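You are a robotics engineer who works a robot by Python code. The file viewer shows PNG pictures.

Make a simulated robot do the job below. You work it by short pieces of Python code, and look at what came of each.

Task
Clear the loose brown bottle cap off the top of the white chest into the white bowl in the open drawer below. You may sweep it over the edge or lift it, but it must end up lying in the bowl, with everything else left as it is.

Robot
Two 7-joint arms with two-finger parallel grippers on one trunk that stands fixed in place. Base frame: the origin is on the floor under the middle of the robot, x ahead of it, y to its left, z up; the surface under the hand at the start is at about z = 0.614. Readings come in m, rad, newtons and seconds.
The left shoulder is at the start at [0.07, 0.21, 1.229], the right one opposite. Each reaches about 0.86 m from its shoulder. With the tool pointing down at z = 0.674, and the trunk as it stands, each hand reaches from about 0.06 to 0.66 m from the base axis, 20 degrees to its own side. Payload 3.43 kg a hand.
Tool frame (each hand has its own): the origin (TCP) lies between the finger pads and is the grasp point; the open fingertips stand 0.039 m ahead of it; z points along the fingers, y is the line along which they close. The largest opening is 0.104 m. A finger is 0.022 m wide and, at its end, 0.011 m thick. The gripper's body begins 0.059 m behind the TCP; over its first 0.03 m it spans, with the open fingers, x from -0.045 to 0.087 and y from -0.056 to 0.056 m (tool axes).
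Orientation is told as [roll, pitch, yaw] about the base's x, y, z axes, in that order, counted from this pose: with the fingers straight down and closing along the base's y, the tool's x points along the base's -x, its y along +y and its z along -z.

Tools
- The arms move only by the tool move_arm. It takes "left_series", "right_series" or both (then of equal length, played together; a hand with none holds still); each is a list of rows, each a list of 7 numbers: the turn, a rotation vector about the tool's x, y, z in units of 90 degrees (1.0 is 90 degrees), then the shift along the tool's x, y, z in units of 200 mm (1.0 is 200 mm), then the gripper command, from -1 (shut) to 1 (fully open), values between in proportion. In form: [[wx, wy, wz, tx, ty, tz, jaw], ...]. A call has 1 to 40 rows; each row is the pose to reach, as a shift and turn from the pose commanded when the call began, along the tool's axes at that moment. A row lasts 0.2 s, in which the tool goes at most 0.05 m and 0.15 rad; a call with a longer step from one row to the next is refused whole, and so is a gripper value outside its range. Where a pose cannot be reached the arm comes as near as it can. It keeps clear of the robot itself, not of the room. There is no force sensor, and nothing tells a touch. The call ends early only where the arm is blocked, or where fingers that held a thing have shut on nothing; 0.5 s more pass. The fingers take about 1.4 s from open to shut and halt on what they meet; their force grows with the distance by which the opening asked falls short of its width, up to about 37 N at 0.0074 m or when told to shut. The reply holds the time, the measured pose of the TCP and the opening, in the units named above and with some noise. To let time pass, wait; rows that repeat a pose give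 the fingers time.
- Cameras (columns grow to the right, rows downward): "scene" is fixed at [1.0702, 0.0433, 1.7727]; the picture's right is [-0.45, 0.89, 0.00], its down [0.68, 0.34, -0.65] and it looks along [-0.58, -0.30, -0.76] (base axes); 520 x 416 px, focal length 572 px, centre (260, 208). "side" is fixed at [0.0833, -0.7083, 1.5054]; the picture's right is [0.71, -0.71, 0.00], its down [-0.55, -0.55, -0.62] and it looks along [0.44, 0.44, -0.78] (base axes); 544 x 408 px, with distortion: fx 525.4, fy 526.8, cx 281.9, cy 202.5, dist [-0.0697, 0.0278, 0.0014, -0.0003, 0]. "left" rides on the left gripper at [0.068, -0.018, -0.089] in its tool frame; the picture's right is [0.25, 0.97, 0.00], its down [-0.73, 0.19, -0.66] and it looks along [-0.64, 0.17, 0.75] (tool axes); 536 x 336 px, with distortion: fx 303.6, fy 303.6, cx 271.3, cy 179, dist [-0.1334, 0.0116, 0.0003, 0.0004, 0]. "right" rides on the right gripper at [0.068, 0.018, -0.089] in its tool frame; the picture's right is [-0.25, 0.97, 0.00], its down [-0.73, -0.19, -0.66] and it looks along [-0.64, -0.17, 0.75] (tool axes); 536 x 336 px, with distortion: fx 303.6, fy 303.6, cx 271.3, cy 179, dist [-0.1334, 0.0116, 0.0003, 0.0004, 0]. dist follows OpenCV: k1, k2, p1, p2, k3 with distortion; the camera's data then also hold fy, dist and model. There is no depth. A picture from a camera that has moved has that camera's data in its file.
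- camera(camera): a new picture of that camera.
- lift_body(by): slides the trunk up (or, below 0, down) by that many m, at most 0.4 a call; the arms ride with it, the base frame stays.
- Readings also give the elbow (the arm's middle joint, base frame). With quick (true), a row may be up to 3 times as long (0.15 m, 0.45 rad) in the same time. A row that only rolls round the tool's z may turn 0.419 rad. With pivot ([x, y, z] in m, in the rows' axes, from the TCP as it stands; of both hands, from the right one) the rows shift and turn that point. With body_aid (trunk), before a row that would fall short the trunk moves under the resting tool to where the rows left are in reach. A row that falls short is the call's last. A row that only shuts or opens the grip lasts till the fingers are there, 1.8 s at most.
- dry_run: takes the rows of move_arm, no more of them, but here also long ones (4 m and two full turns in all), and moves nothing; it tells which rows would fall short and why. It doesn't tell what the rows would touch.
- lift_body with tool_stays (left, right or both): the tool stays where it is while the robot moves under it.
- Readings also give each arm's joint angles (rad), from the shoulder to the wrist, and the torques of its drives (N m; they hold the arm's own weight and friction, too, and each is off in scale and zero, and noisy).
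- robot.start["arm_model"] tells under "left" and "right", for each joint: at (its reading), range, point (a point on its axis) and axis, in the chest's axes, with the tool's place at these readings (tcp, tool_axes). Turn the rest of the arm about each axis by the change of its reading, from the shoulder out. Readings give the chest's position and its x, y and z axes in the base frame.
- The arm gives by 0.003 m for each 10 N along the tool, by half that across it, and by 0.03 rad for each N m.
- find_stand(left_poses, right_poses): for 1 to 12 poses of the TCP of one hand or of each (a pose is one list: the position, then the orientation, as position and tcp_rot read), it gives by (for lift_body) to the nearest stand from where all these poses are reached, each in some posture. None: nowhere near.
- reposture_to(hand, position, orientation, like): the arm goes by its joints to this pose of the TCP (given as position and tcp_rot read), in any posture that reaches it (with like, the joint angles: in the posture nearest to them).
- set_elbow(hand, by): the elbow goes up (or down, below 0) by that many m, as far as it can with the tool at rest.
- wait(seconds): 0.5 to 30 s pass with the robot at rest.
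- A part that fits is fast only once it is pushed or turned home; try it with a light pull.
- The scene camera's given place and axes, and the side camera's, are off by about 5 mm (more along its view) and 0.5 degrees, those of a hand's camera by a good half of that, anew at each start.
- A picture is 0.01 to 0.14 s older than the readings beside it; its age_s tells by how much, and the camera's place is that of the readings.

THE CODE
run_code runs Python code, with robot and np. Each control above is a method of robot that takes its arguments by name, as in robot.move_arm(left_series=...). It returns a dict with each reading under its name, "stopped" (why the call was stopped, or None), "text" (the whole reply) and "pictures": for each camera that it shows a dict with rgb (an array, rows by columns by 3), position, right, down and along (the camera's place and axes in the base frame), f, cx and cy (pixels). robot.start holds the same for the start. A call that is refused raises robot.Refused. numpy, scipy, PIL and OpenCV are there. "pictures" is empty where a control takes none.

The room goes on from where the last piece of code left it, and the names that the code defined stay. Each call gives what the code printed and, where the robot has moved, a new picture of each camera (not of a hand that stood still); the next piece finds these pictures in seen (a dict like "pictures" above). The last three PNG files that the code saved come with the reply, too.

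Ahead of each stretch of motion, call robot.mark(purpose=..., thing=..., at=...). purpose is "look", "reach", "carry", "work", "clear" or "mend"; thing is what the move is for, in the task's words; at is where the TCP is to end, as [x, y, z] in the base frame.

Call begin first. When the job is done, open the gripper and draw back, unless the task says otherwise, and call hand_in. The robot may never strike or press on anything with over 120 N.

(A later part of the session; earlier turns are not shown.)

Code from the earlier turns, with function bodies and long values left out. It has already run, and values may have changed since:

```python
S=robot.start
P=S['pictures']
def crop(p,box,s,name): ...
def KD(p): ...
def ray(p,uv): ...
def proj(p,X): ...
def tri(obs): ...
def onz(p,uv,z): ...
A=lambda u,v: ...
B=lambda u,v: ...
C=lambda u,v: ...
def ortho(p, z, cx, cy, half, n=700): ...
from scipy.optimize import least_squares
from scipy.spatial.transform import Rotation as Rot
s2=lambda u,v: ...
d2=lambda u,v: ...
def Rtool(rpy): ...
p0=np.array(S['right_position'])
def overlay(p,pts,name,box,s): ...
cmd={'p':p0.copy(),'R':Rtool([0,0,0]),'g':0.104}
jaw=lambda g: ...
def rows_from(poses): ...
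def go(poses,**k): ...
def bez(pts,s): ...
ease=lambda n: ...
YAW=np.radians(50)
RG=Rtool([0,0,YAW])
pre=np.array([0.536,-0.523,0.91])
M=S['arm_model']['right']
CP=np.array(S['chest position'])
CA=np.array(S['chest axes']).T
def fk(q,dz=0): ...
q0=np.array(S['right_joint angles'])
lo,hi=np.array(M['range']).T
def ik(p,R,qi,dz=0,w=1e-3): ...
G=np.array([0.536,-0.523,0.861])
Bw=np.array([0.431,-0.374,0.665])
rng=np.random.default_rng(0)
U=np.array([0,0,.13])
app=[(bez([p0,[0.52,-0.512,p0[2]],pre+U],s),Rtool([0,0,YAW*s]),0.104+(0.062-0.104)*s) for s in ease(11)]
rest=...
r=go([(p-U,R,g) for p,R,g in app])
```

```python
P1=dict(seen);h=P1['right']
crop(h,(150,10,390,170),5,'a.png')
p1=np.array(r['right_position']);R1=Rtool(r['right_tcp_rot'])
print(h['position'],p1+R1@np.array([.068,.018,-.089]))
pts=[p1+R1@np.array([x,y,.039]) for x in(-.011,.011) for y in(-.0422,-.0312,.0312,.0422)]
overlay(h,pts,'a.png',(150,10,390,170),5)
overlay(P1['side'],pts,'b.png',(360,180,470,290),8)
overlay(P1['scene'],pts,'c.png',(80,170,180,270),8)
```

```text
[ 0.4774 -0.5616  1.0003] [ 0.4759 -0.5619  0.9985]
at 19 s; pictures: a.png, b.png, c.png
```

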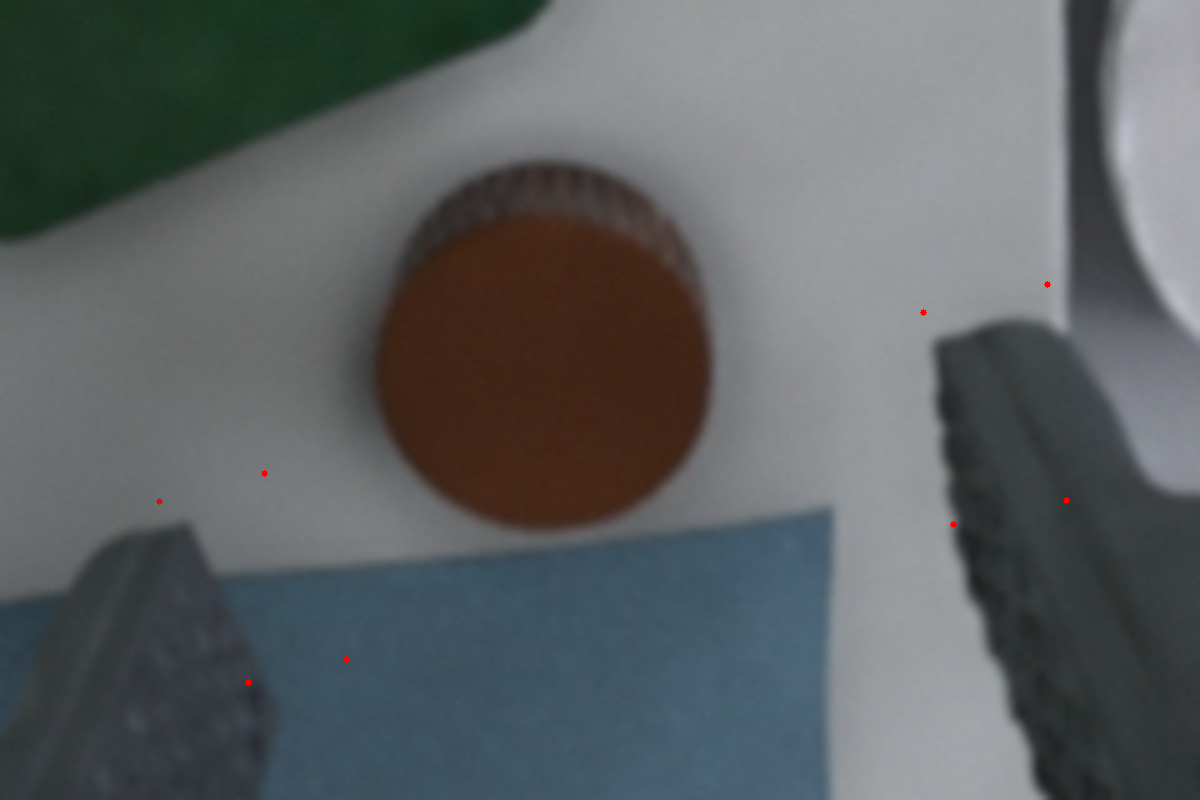

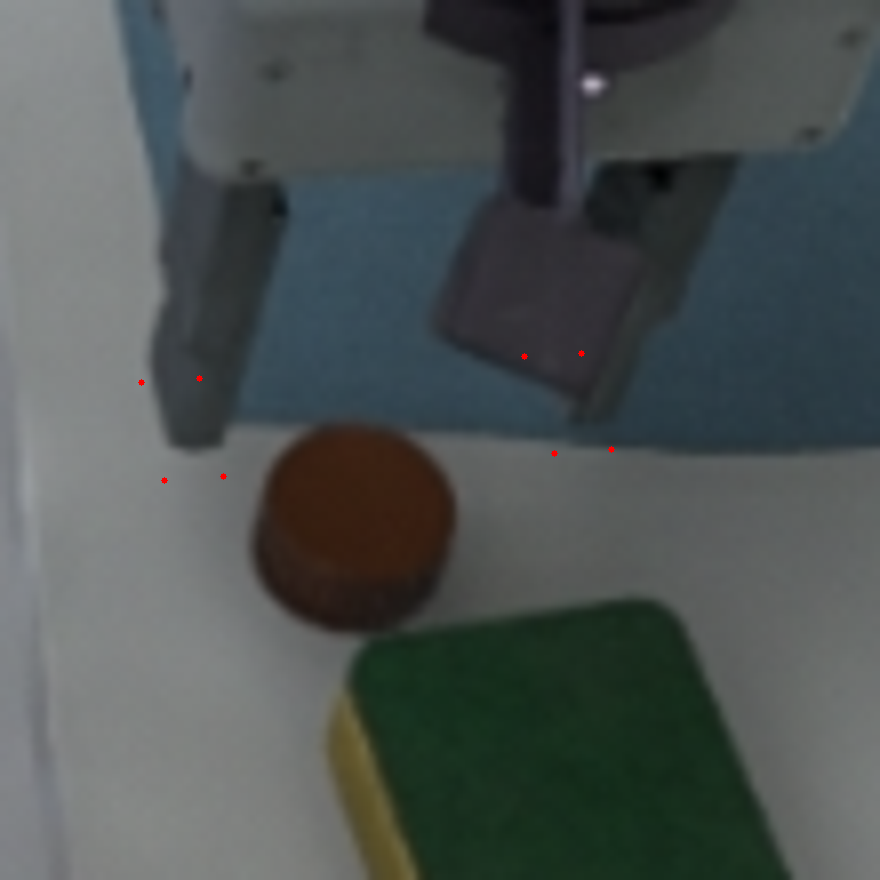

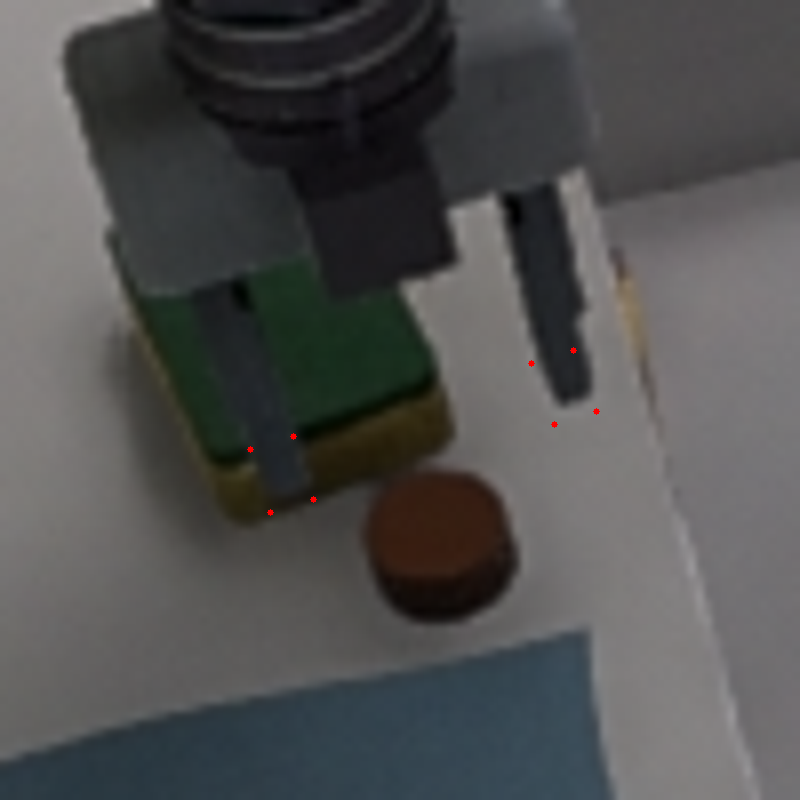

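```python
H=lambda u,v:(h,(150+u/5-.5,10+v/5-.5))
crop(h,(350,0,530,120),6,'a.png');crop(P1['left'],(0,0,130,120),7,'b.png');crop(P['left'],(20,0,160,90),7,'c.png')
obs=dict(captop=[A(329,394),B(873,213),C(294,826),H(544,372)],
 cloth=[A(441,473),B(757,164),C(459,760),H(833,506)],
 cloth2=[s2(111,547),d2(1005,462),(P['right'],(198.5,232)),(h,(53,159.5))],
 cloth3=[s2(349,658),d2(736,290),(P['right'],(360.5,202)),(h,(329.5,274.5))],
 bowlbot=[A(884,670),B(283,470),C(697,85)],
 bowlrim=[A(876,591),B(287,400)])
for n,o in obs.items(): print(n,*tri(o))
print('hand only',tri(obs['captop'][2:]),tri(obs['cloth'][2:]))
def cid(p): return 0 if p is P['scene'] else 1 if p is P['side'] else 2
def pert(p,e):
    Rm=np.stack([p['right'],p['down'],p['along']],1);q=dict(p)
    q['position']=p['position']+Rm@e[:3];Rn=Rm@Rot.from_rotvec(e[3:]).as_matrix()
    q['right'],q['down'],q['along']=Rn.T;return q
sig=np.array([[.004,.004,.008,.006,.006,.006]]*2+[[.002,.002,.004,.004,.004,.004]])
names=list(obs)
def f(x):
    E=x[:18].reshape(3,6);X=x[18:].reshape(-1,3);res=[(E/sig).ravel()]
    for n,Xi in zip(names,X):
        for p,uv in obs[n]: res.append((proj(pert(p,E[cid(p)]),Xi)[0]-uv)/(1.2 if p is h else .6))
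    return np.concatenate(res)
sol=least_squares(f,np.r_[np.zeros(18),np.concatenate([tri(obs[n])[0] for n in names])])
sd=np.sqrt(np.diag(np.linalg.inv(sol.jac.T@sol.jac)))
print(sol.x[:18].reshape(3,6),sol.cost)
for n,X,s in zip(names,sol.x[18:].reshape(-1,3),sd[18:].reshape(-1,3)):print(n,X,s,R1.T@(X-p1))
for z in(.832,.835,.838,.841):print(z,np.linalg.norm(onz(*H(376,375),z)-onz(*H(712,368),z)),onz(*H(544,372),z))
```

```text
captop [ 0.5369 -0.5244  0.837 ] [array([-1.4, -0.9]), array([1.5, 1.7]), array([3.4, 0.4]), array([ 5. , -0.7])]
cloth [ 0.5383 -0.4798  0.819 ] [array([-1.3, -0.6]), array([0.7, 1. ]), array([ 2.7, -0.2]), array([ 1.8, -0.5])]
cloth2 [ 0.6784 -0.6198  0.8234] [array([-1.5, -2. ]), array([2.2, 0.8]), array([2. , 0.5]), array([ 7.4, -1.7])]
cloth3 [ 0.6773 -0.3397  0.8204] [array([-1.6, -0.3]), array([ 0.8, -0.1]), array([2.1, 0.6]), array([ 2. , -2.8])]
bowlbot [ 0.4291 -0.3748  0.6213] [array([-0.9, -0.6]), array([0. , 1.7]), array([3. , 0.7])]
bowlrim [ 0.4307 -0.3733  0.6763] [array([-0.5,  0.1]), array([-0.5, -0.1])]
hand only (array([ 0.5366, -0.5277,  0.838 ]), [array([0.9, 1.1]), array([ 0.4, -3.6])]) (array([ 0.5372, -0.4825,  0.8217]), [array([0.5, 0.7]), array([ 0.3, -1.9])])
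[[-0.0007 -0.0008  0.0039  0.0026 -0.0024  0.0014]
 [-0.0001 -0.0002 -0.0033  0.0014  0.0013 -0.0014]
 [ 0.0027  0.0007  0.0034 -0.0046  0.0037  0.001 ]] 5.795246783024953
captop [ 0.537  -0.5231  0.8418] [0.0012 0.0013 0.0031] [-0.0012 -0.0043  0.0676]
cloth [ 0.5382 -0.479   0.8244] [0.0011 0.0013 0.0031] [-0.0355  0.0232  0.0851]
cloth2 [ 0.6787 -0.6178  0.8263] [0.0017 0.0017 0.0033] [-0.0205 -0.1738  0.0822]
cloth3 [ 0.6755 -0.3403  0.8253] [0.0014 0.0014 0.0031] [-0.2301  0.008   0.0841]
bowlbot [ 0.4308 -0.3758  0.6293] [0.0015 0.0017 0.0045] [-0.0449  0.1708  0.281 ]
bowlrim [ 0.4305 -0.3766  0.6825] [0.0017 0.0018 0.0042] [-0.0441  0.1708  0.2278]
0.832 0.03928363491746527 [ 0.5408 -0.5254  0.832 ]
0.835 0.038583391870808136 [ 0.5396 -0.526   0.835 ]
0.838 0.03788314882415103 [ 0.5385 -0.5267  0.838 ]
0.841 0.03718290577749384 [ 0.5374 -0.5273  0.841 ]
at 19 s; pictures: a.png, b.png, c.png
```

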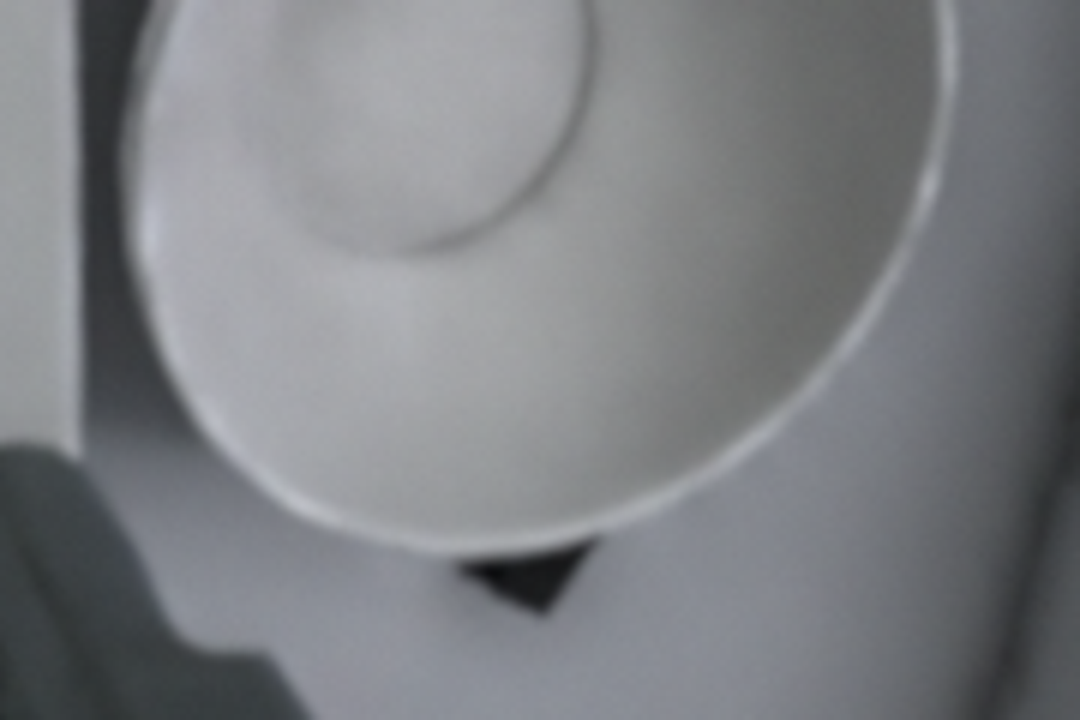

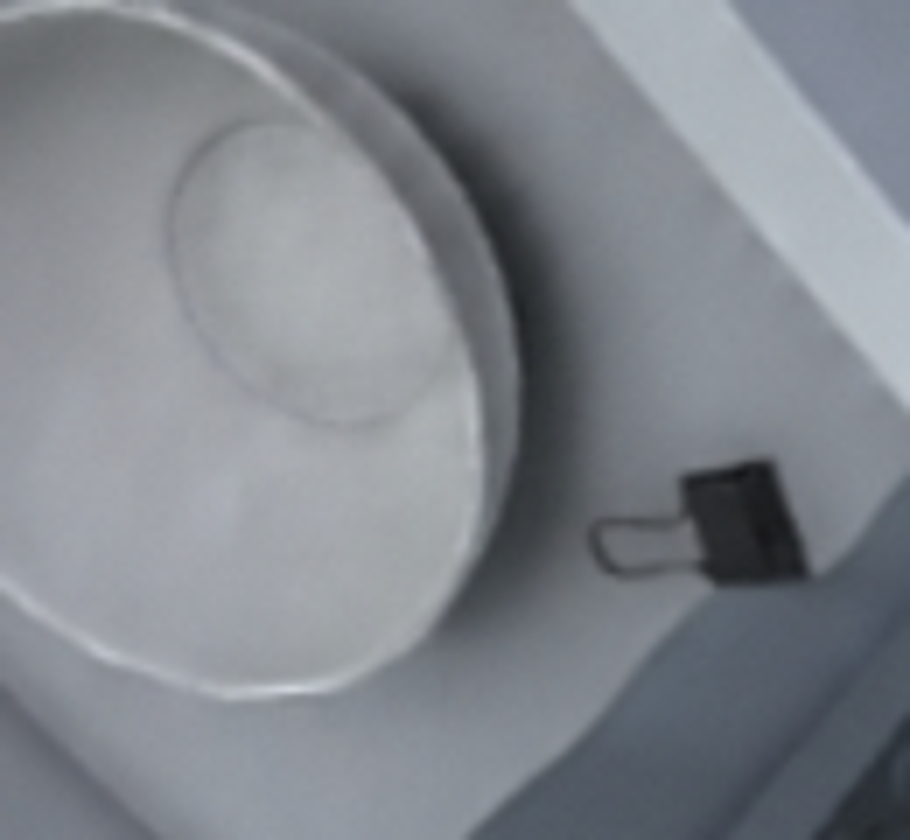

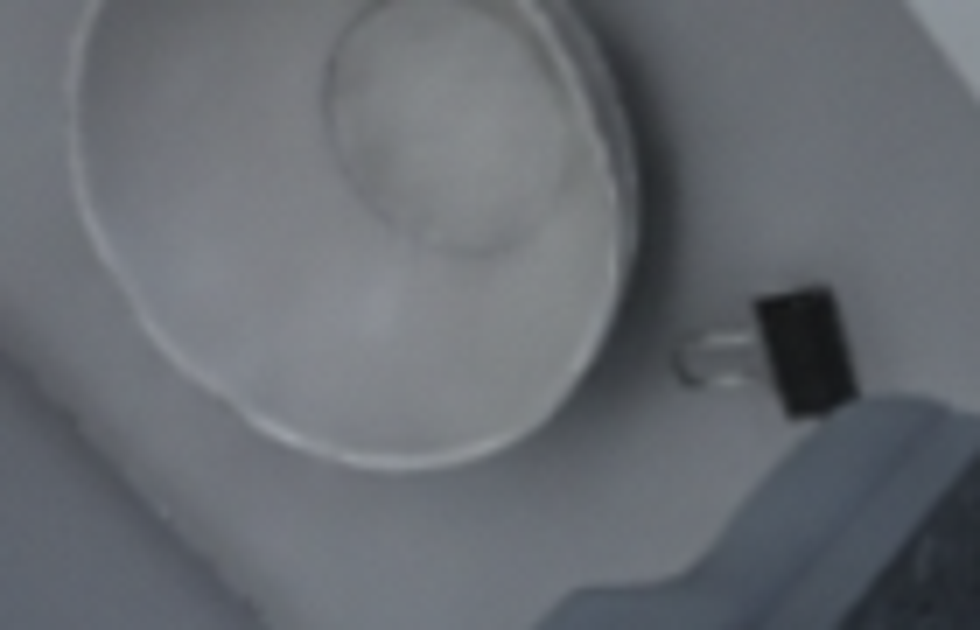

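```python
G=np.array([0.5385,-0.5247,0.8645])
robot.mark(purpose="reach",thing="brown bottle cap",at=[0.537,-0.5235,0.8645])
a=cmd['p'].copy()
r=go([(bez([a,[G[0],G[1],0.89],G],s),RG,0.062-0.006*s) for s in ease(5)]+[(G,RG,0.031)])
```

```text
time_s: 22.9
left_position: [0.3055, -0.0466, 0.9815]
left_tcp_rot: [0.003, 0.002, 0.002]
left_finger_gap: 0.1039
left_joint angles: [2.459, -0.03, -1.854, 2.19, -0.777, 0.543, -2.395]
left_joint torques: [11.17, 5.33, 3.16, -3.55, 0.03, -0.1, 0.06]
left_elbow: [0.3009, 0.172, 1.3708]
right_position: [0.536, -0.5227, 0.8652]
right_tcp_rot: [0.007, 0.002, 0.873]
right_finger_gap: 0.0368
right_joint angles: [-0.972, 2.438, 0.171, 1.216, -0.73, 0.726, 1.213]
right_joint torques: [22.97, 10.75, 3.29, -5.42, 0.05, -0.13, -0.07]
right_elbow: [0.3138, -0.4333, 1.2288]
right joints allow a turn about the tool's z of: [2.094, -4.363]
trunk travel left (down, up): [-0.594, 0.346]
chest position: [0.0032, -0.0021, 1.098]
chest axes: [[1.0, 0.0, -0.0036], [0.0, 1.0, 0.0022], [0.0036, -0.0022, 1.0]]
at 23 s; pictures: scene, right, side
```

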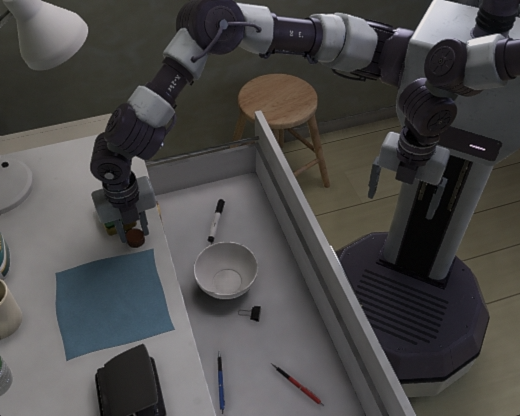

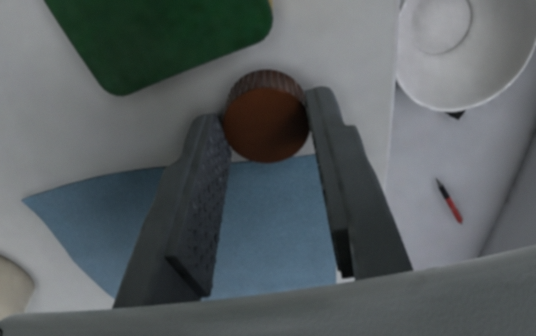

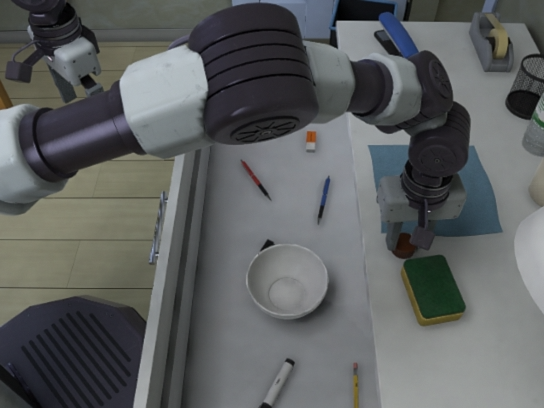

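```python
Pg=dict(seen)
Bc=np.array([0.4326,-0.3772,0.78])
path=[(bez([G,G+[0,0,.08],[Bc[0],Bc[1],.96],Bc],s),RG,0.031) for s in ease(14)]
for p,_,_ in path:
    n=(p[0]-p[1])/2**.5
    assert n<0.62 or p[2]>=G[2]
print(np.linalg.norm(np.diff([G]+[a[0] for a in path],axis=0),axis=1))
robot.mark(purpose="carry",thing="brown bottle cap",at=[0.4306,-0.3755,0.672])
r=go(path)
```

```text
[0.003  0.0085 0.0132 0.0175 0.0221 0.0265 0.0298 0.0317 0.0326 0.0328
 0.0316 0.0272 0.0187 0.0067]
time_s: 27.3
left_position: [0.3054, -0.0466, 0.9815]
left_tcp_rot: [0.003, 0.002, 0.002]
left_finger_gap: 0.1039
left_joint angles: [2.459, -0.031, -1.854, 2.189, -0.777, 0.541, -2.395]
left_joint torques: [11.4, 6.36, 3.71, -3.71, 0.03, 0.0, 0.03]
left_elbow: [0.298, 0.1676, 1.3687]
right_position: [0.4301, -0.3754, 0.7795]
right_tcp_rot: [0.007, 0.0, 0.873]
right_finger_gap: 0.0368
right_joint angles: [-0.969, 2.321, 0.351, 1.965, -0.742, 0.113, 1.641]
right_joint torques: [19.18, 8.15, 5.71, -1.19, 0.0, -0.15, -0.12]
right_elbow: [0.2911, -0.461, 1.218]
right joints allow a turn about the tool's z of: [1.396, -4.712]
trunk travel left (down, up): [-0.594, 0.346]
chest position: [0.0029, -0.0018, 1.0983]
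chest axes: [[1.0, 0.0, -0.0033], [0.0, 1.0, 0.0019], [0.0033, -0.0019, 1.0]]
at 28 s; pictures: scene, right, side
```

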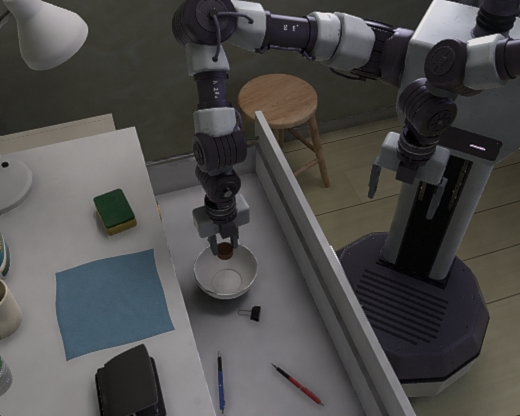

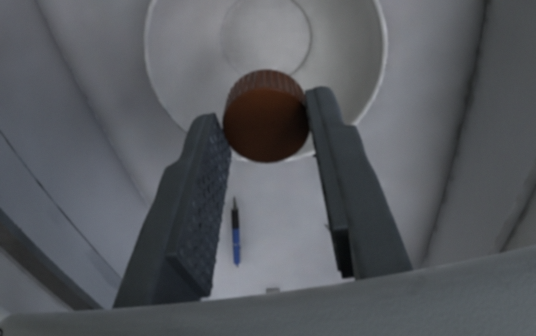

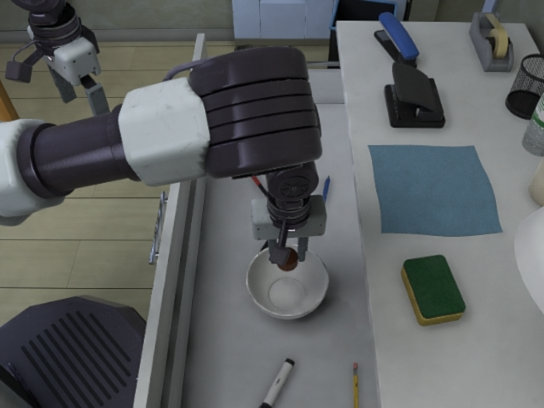

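```python
P2=dict(seen);h2=P2['right']
def circ(c,rad,n=24): return [np.array(c)+rad*np.array([np.cos(t),np.sin(t),0]) for t in np.linspace(0,2*np.pi,n,endpoint=False)]
E=sol.x[:18].reshape(3,6);h2c=pert(h2,E[2])
print('floor d',np.linalg.norm(onz(*B(193,470),.625)-onz(*B(374,470),.625)),np.linalg.norm(onz(*A(798,670),.625)-onz(*A(971,666),.625)))
for z in(.618,.622,.626,.63,.634):
    print(z,np.linalg.norm(onz(h2c,(221,36),z)-onz(h2c,(311,34),z)),onz(h2c,(266,35),z))
obs['bowlbot'].append((h2,(266,35)))
obs['pentip']=[B(441,124),C(957,468),(h2,(234,195.5))]
names=list(obs)
sol=least_squares(f,np.r_[np.zeros(18),np.concatenate([tri(obs[n])[0] for n in names])])
for n,X in zip(names,sol.x[18:].reshape(-1,3)):print(n,X)
overlay(h2c,circ([.4306,-.3757,.627],.034)+circ([.4306,-.3757,.682],.0735),'a.png',(130,0,410,200),4)
```

```text
floor d 0.0682620423018254 0.06878457397167821
0.618 0.07140412862111167 [ 0.4312 -0.3748  0.618 ]
0.622 0.07026190852981473 [ 0.4303 -0.3754  0.622 ]
0.626 0.06911968843851775 [ 0.4294 -0.376   0.626 ]
0.63 0.06797746834722077 [ 0.4284 -0.3766  0.63  ]
0.634 0.06683524825592387 [ 0.4275 -0.3772  0.634 ]
captop [ 0.537  -0.5238  0.8411]
cloth [ 0.5381 -0.4797  0.8237]
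cloth2 [ 0.679  -0.6185  0.8258]
cloth3 [ 0.6752 -0.3406  0.8245]
bowlbot [ 0.4295 -0.377   0.6271]
bowlrim [ 0.4294 -0.3774  0.6807]
pentip [ 0.5893 -0.3087  0.6271]
at 28 s; pictures: a.png
```

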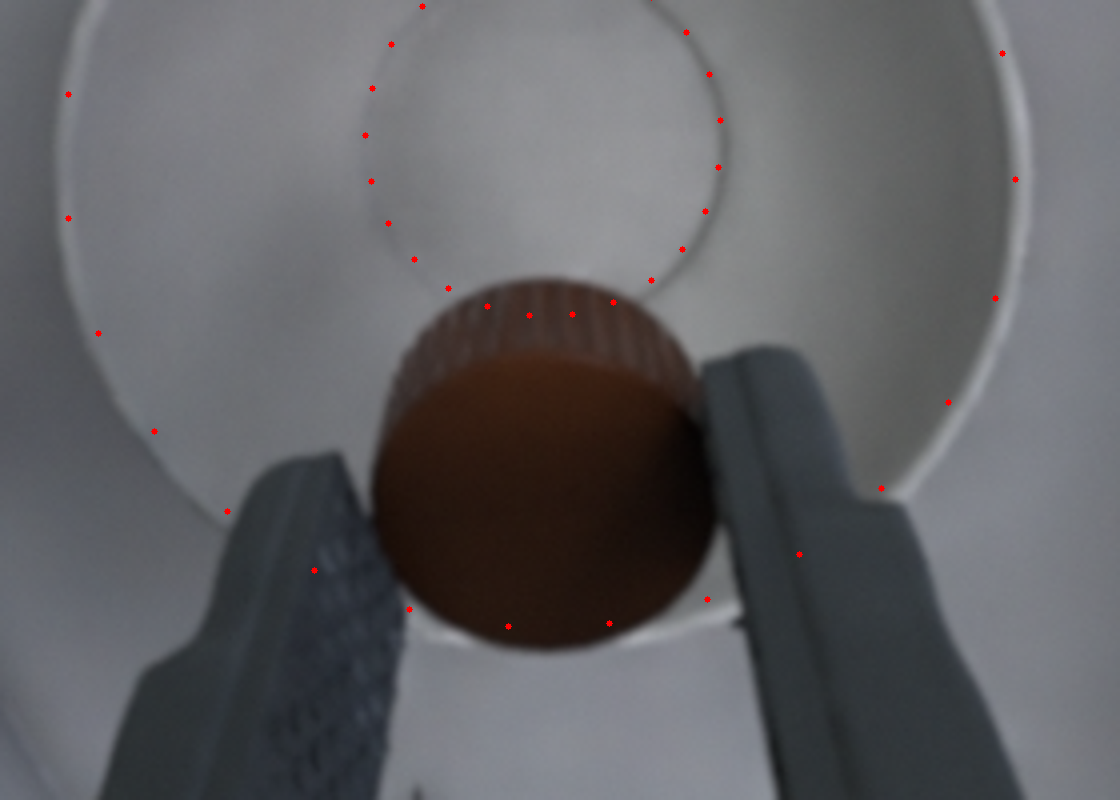

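```python
robot.mark(purpose="carry",thing="brown bottle cap",at=[0.430,-0.3755,0.671])
r=robot.lift_body(by=-0.1085);print(r['text'])
cmd['p']=cmd['p']-[0,0,.1085]
```

```text
time_s: 30.5
left_position: [0.3059, -0.0471, 0.8737]
left_tcp_rot: [0.003, 0.002, 0.002]
left_finger_gap: 0.1039
left_joint angles: [2.459, -0.03, -1.854, 2.189, -0.778, 0.543, -2.396]
left_joint torques: [10.65, 5.39, 4.14, -3.55, 0.07, -0.14, 0.04]
left_elbow: [0.2991, 0.1691, 1.2588]
right_position: [0.4305, -0.3757, 0.6721]
right_tcp_rot: [0.007, 0.002, 0.873]
right_finger_gap: 0.0368
right_joint angles: [-0.969, 2.321, 0.353, 1.963, -0.745, 0.117, 1.639]
right_joint torques: [18.72, 9.54, 6.32, -1.72, 0.06, -0.07, -0.17]
right_elbow: [0.2935, -0.4591, 1.1088]
trunk travel left (down, up): [-0.485, 0.455]
chest position: [0.0033, -0.0014, 0.9898]
chest axes: [[1.0, 0.0, -0.0033], [0.0, 1.0, 0.0018], [0.0033, -0.0018, 1.0]]
at 31 s; pictures: scene, right, left, side
```

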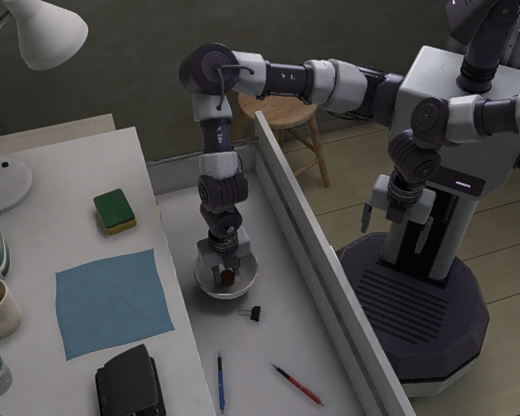

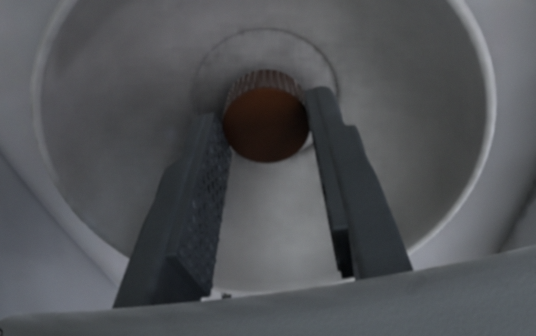

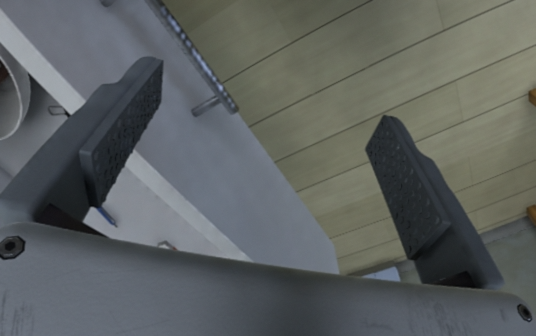

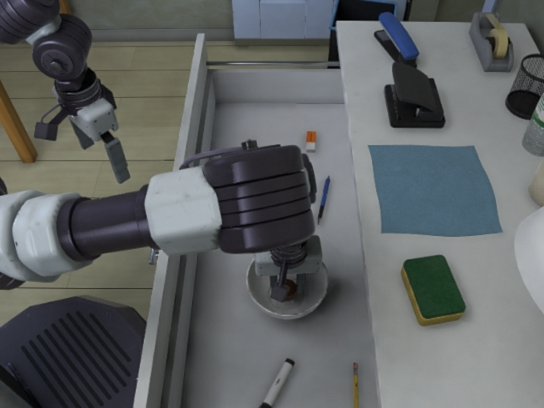

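```python
a=cmd['p'].copy();H_=0.25
up=[(a+[0,0,H_*s],RG,0.048+0.056*float(np.clip((H_*s-0.05)/0.18,0,1))) for s in ease(11)]
path=[(a,RG,0.048)]+up
t=robot.dry_run(right_series=rows_from(path))['text'];print(t)
if 'every row' in t:
    robot.mark(purpose="clear",thing="brown bottle cap",at=[0.4305,-0.3757,0.922])
    r=go(path)
```

```text
every row is in reach
time_s: 38.0
left_position: [0.3059, -0.0472, 0.8732]
left_tcp_rot: [0.003, 0.002, 0.002]
left_finger_gap: 0.1039
left_joint angles: [2.457, -0.03, -1.854, 2.187, -0.778, 0.545, -2.396]
left_joint torques: [11.32, 4.96, 3.7, -3.36, 0.01, -0.02, 0.07]
left_elbow: [0.3018, 0.1704, 1.2592]
right_position: [0.4302, -0.3749, 0.9213]
right_tcp_rot: [0.001, -0.001, 0.873]
right_finger_gap: 0.1041
right_joint angles: [-0.372, 2.412, 0.408, 1.911, -1.154, 0.672, 1.525]
right_joint torques: [15.02, 14.04, 6.8, -4.45, 0.01, -0.14, -0.02]
right_elbow: [0.1949, -0.4387, 1.2337]
right joints allow a turn about the tool's z of: [1.396, -4.538]
trunk travel left (down, up): [-0.485, 0.455]
chest position: [0.0026, -0.0017, 0.99]
chest axes: [[1.0, 0.0, -0.003], [0.0, 1.0, 0.0018], [0.003, -0.0018, 1.0]]
at 38 s; pictures: scene, right, side
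```

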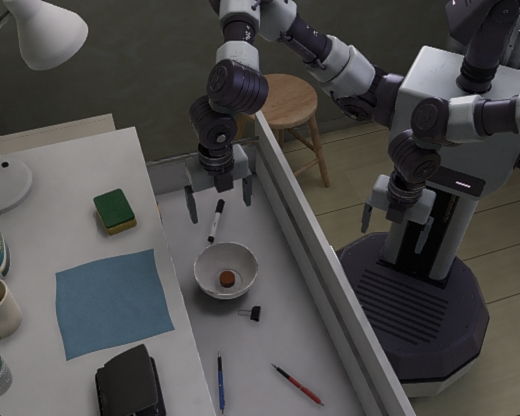

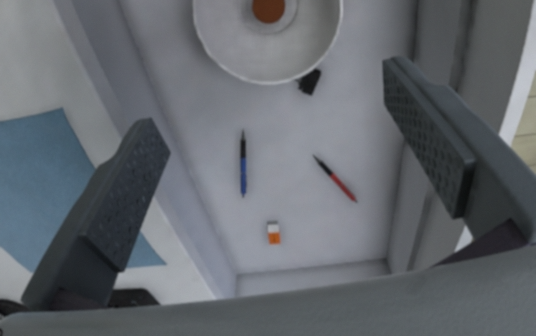

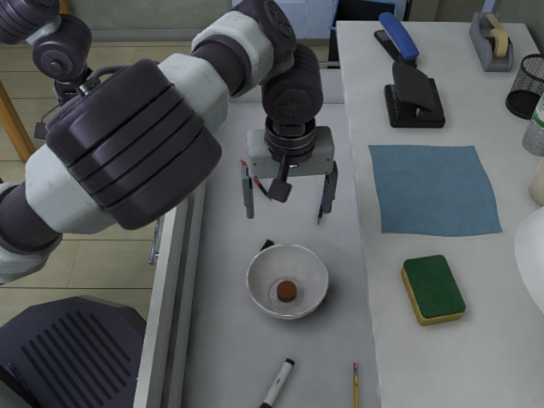

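Request:
hand_in()

```text
Handed in.
```

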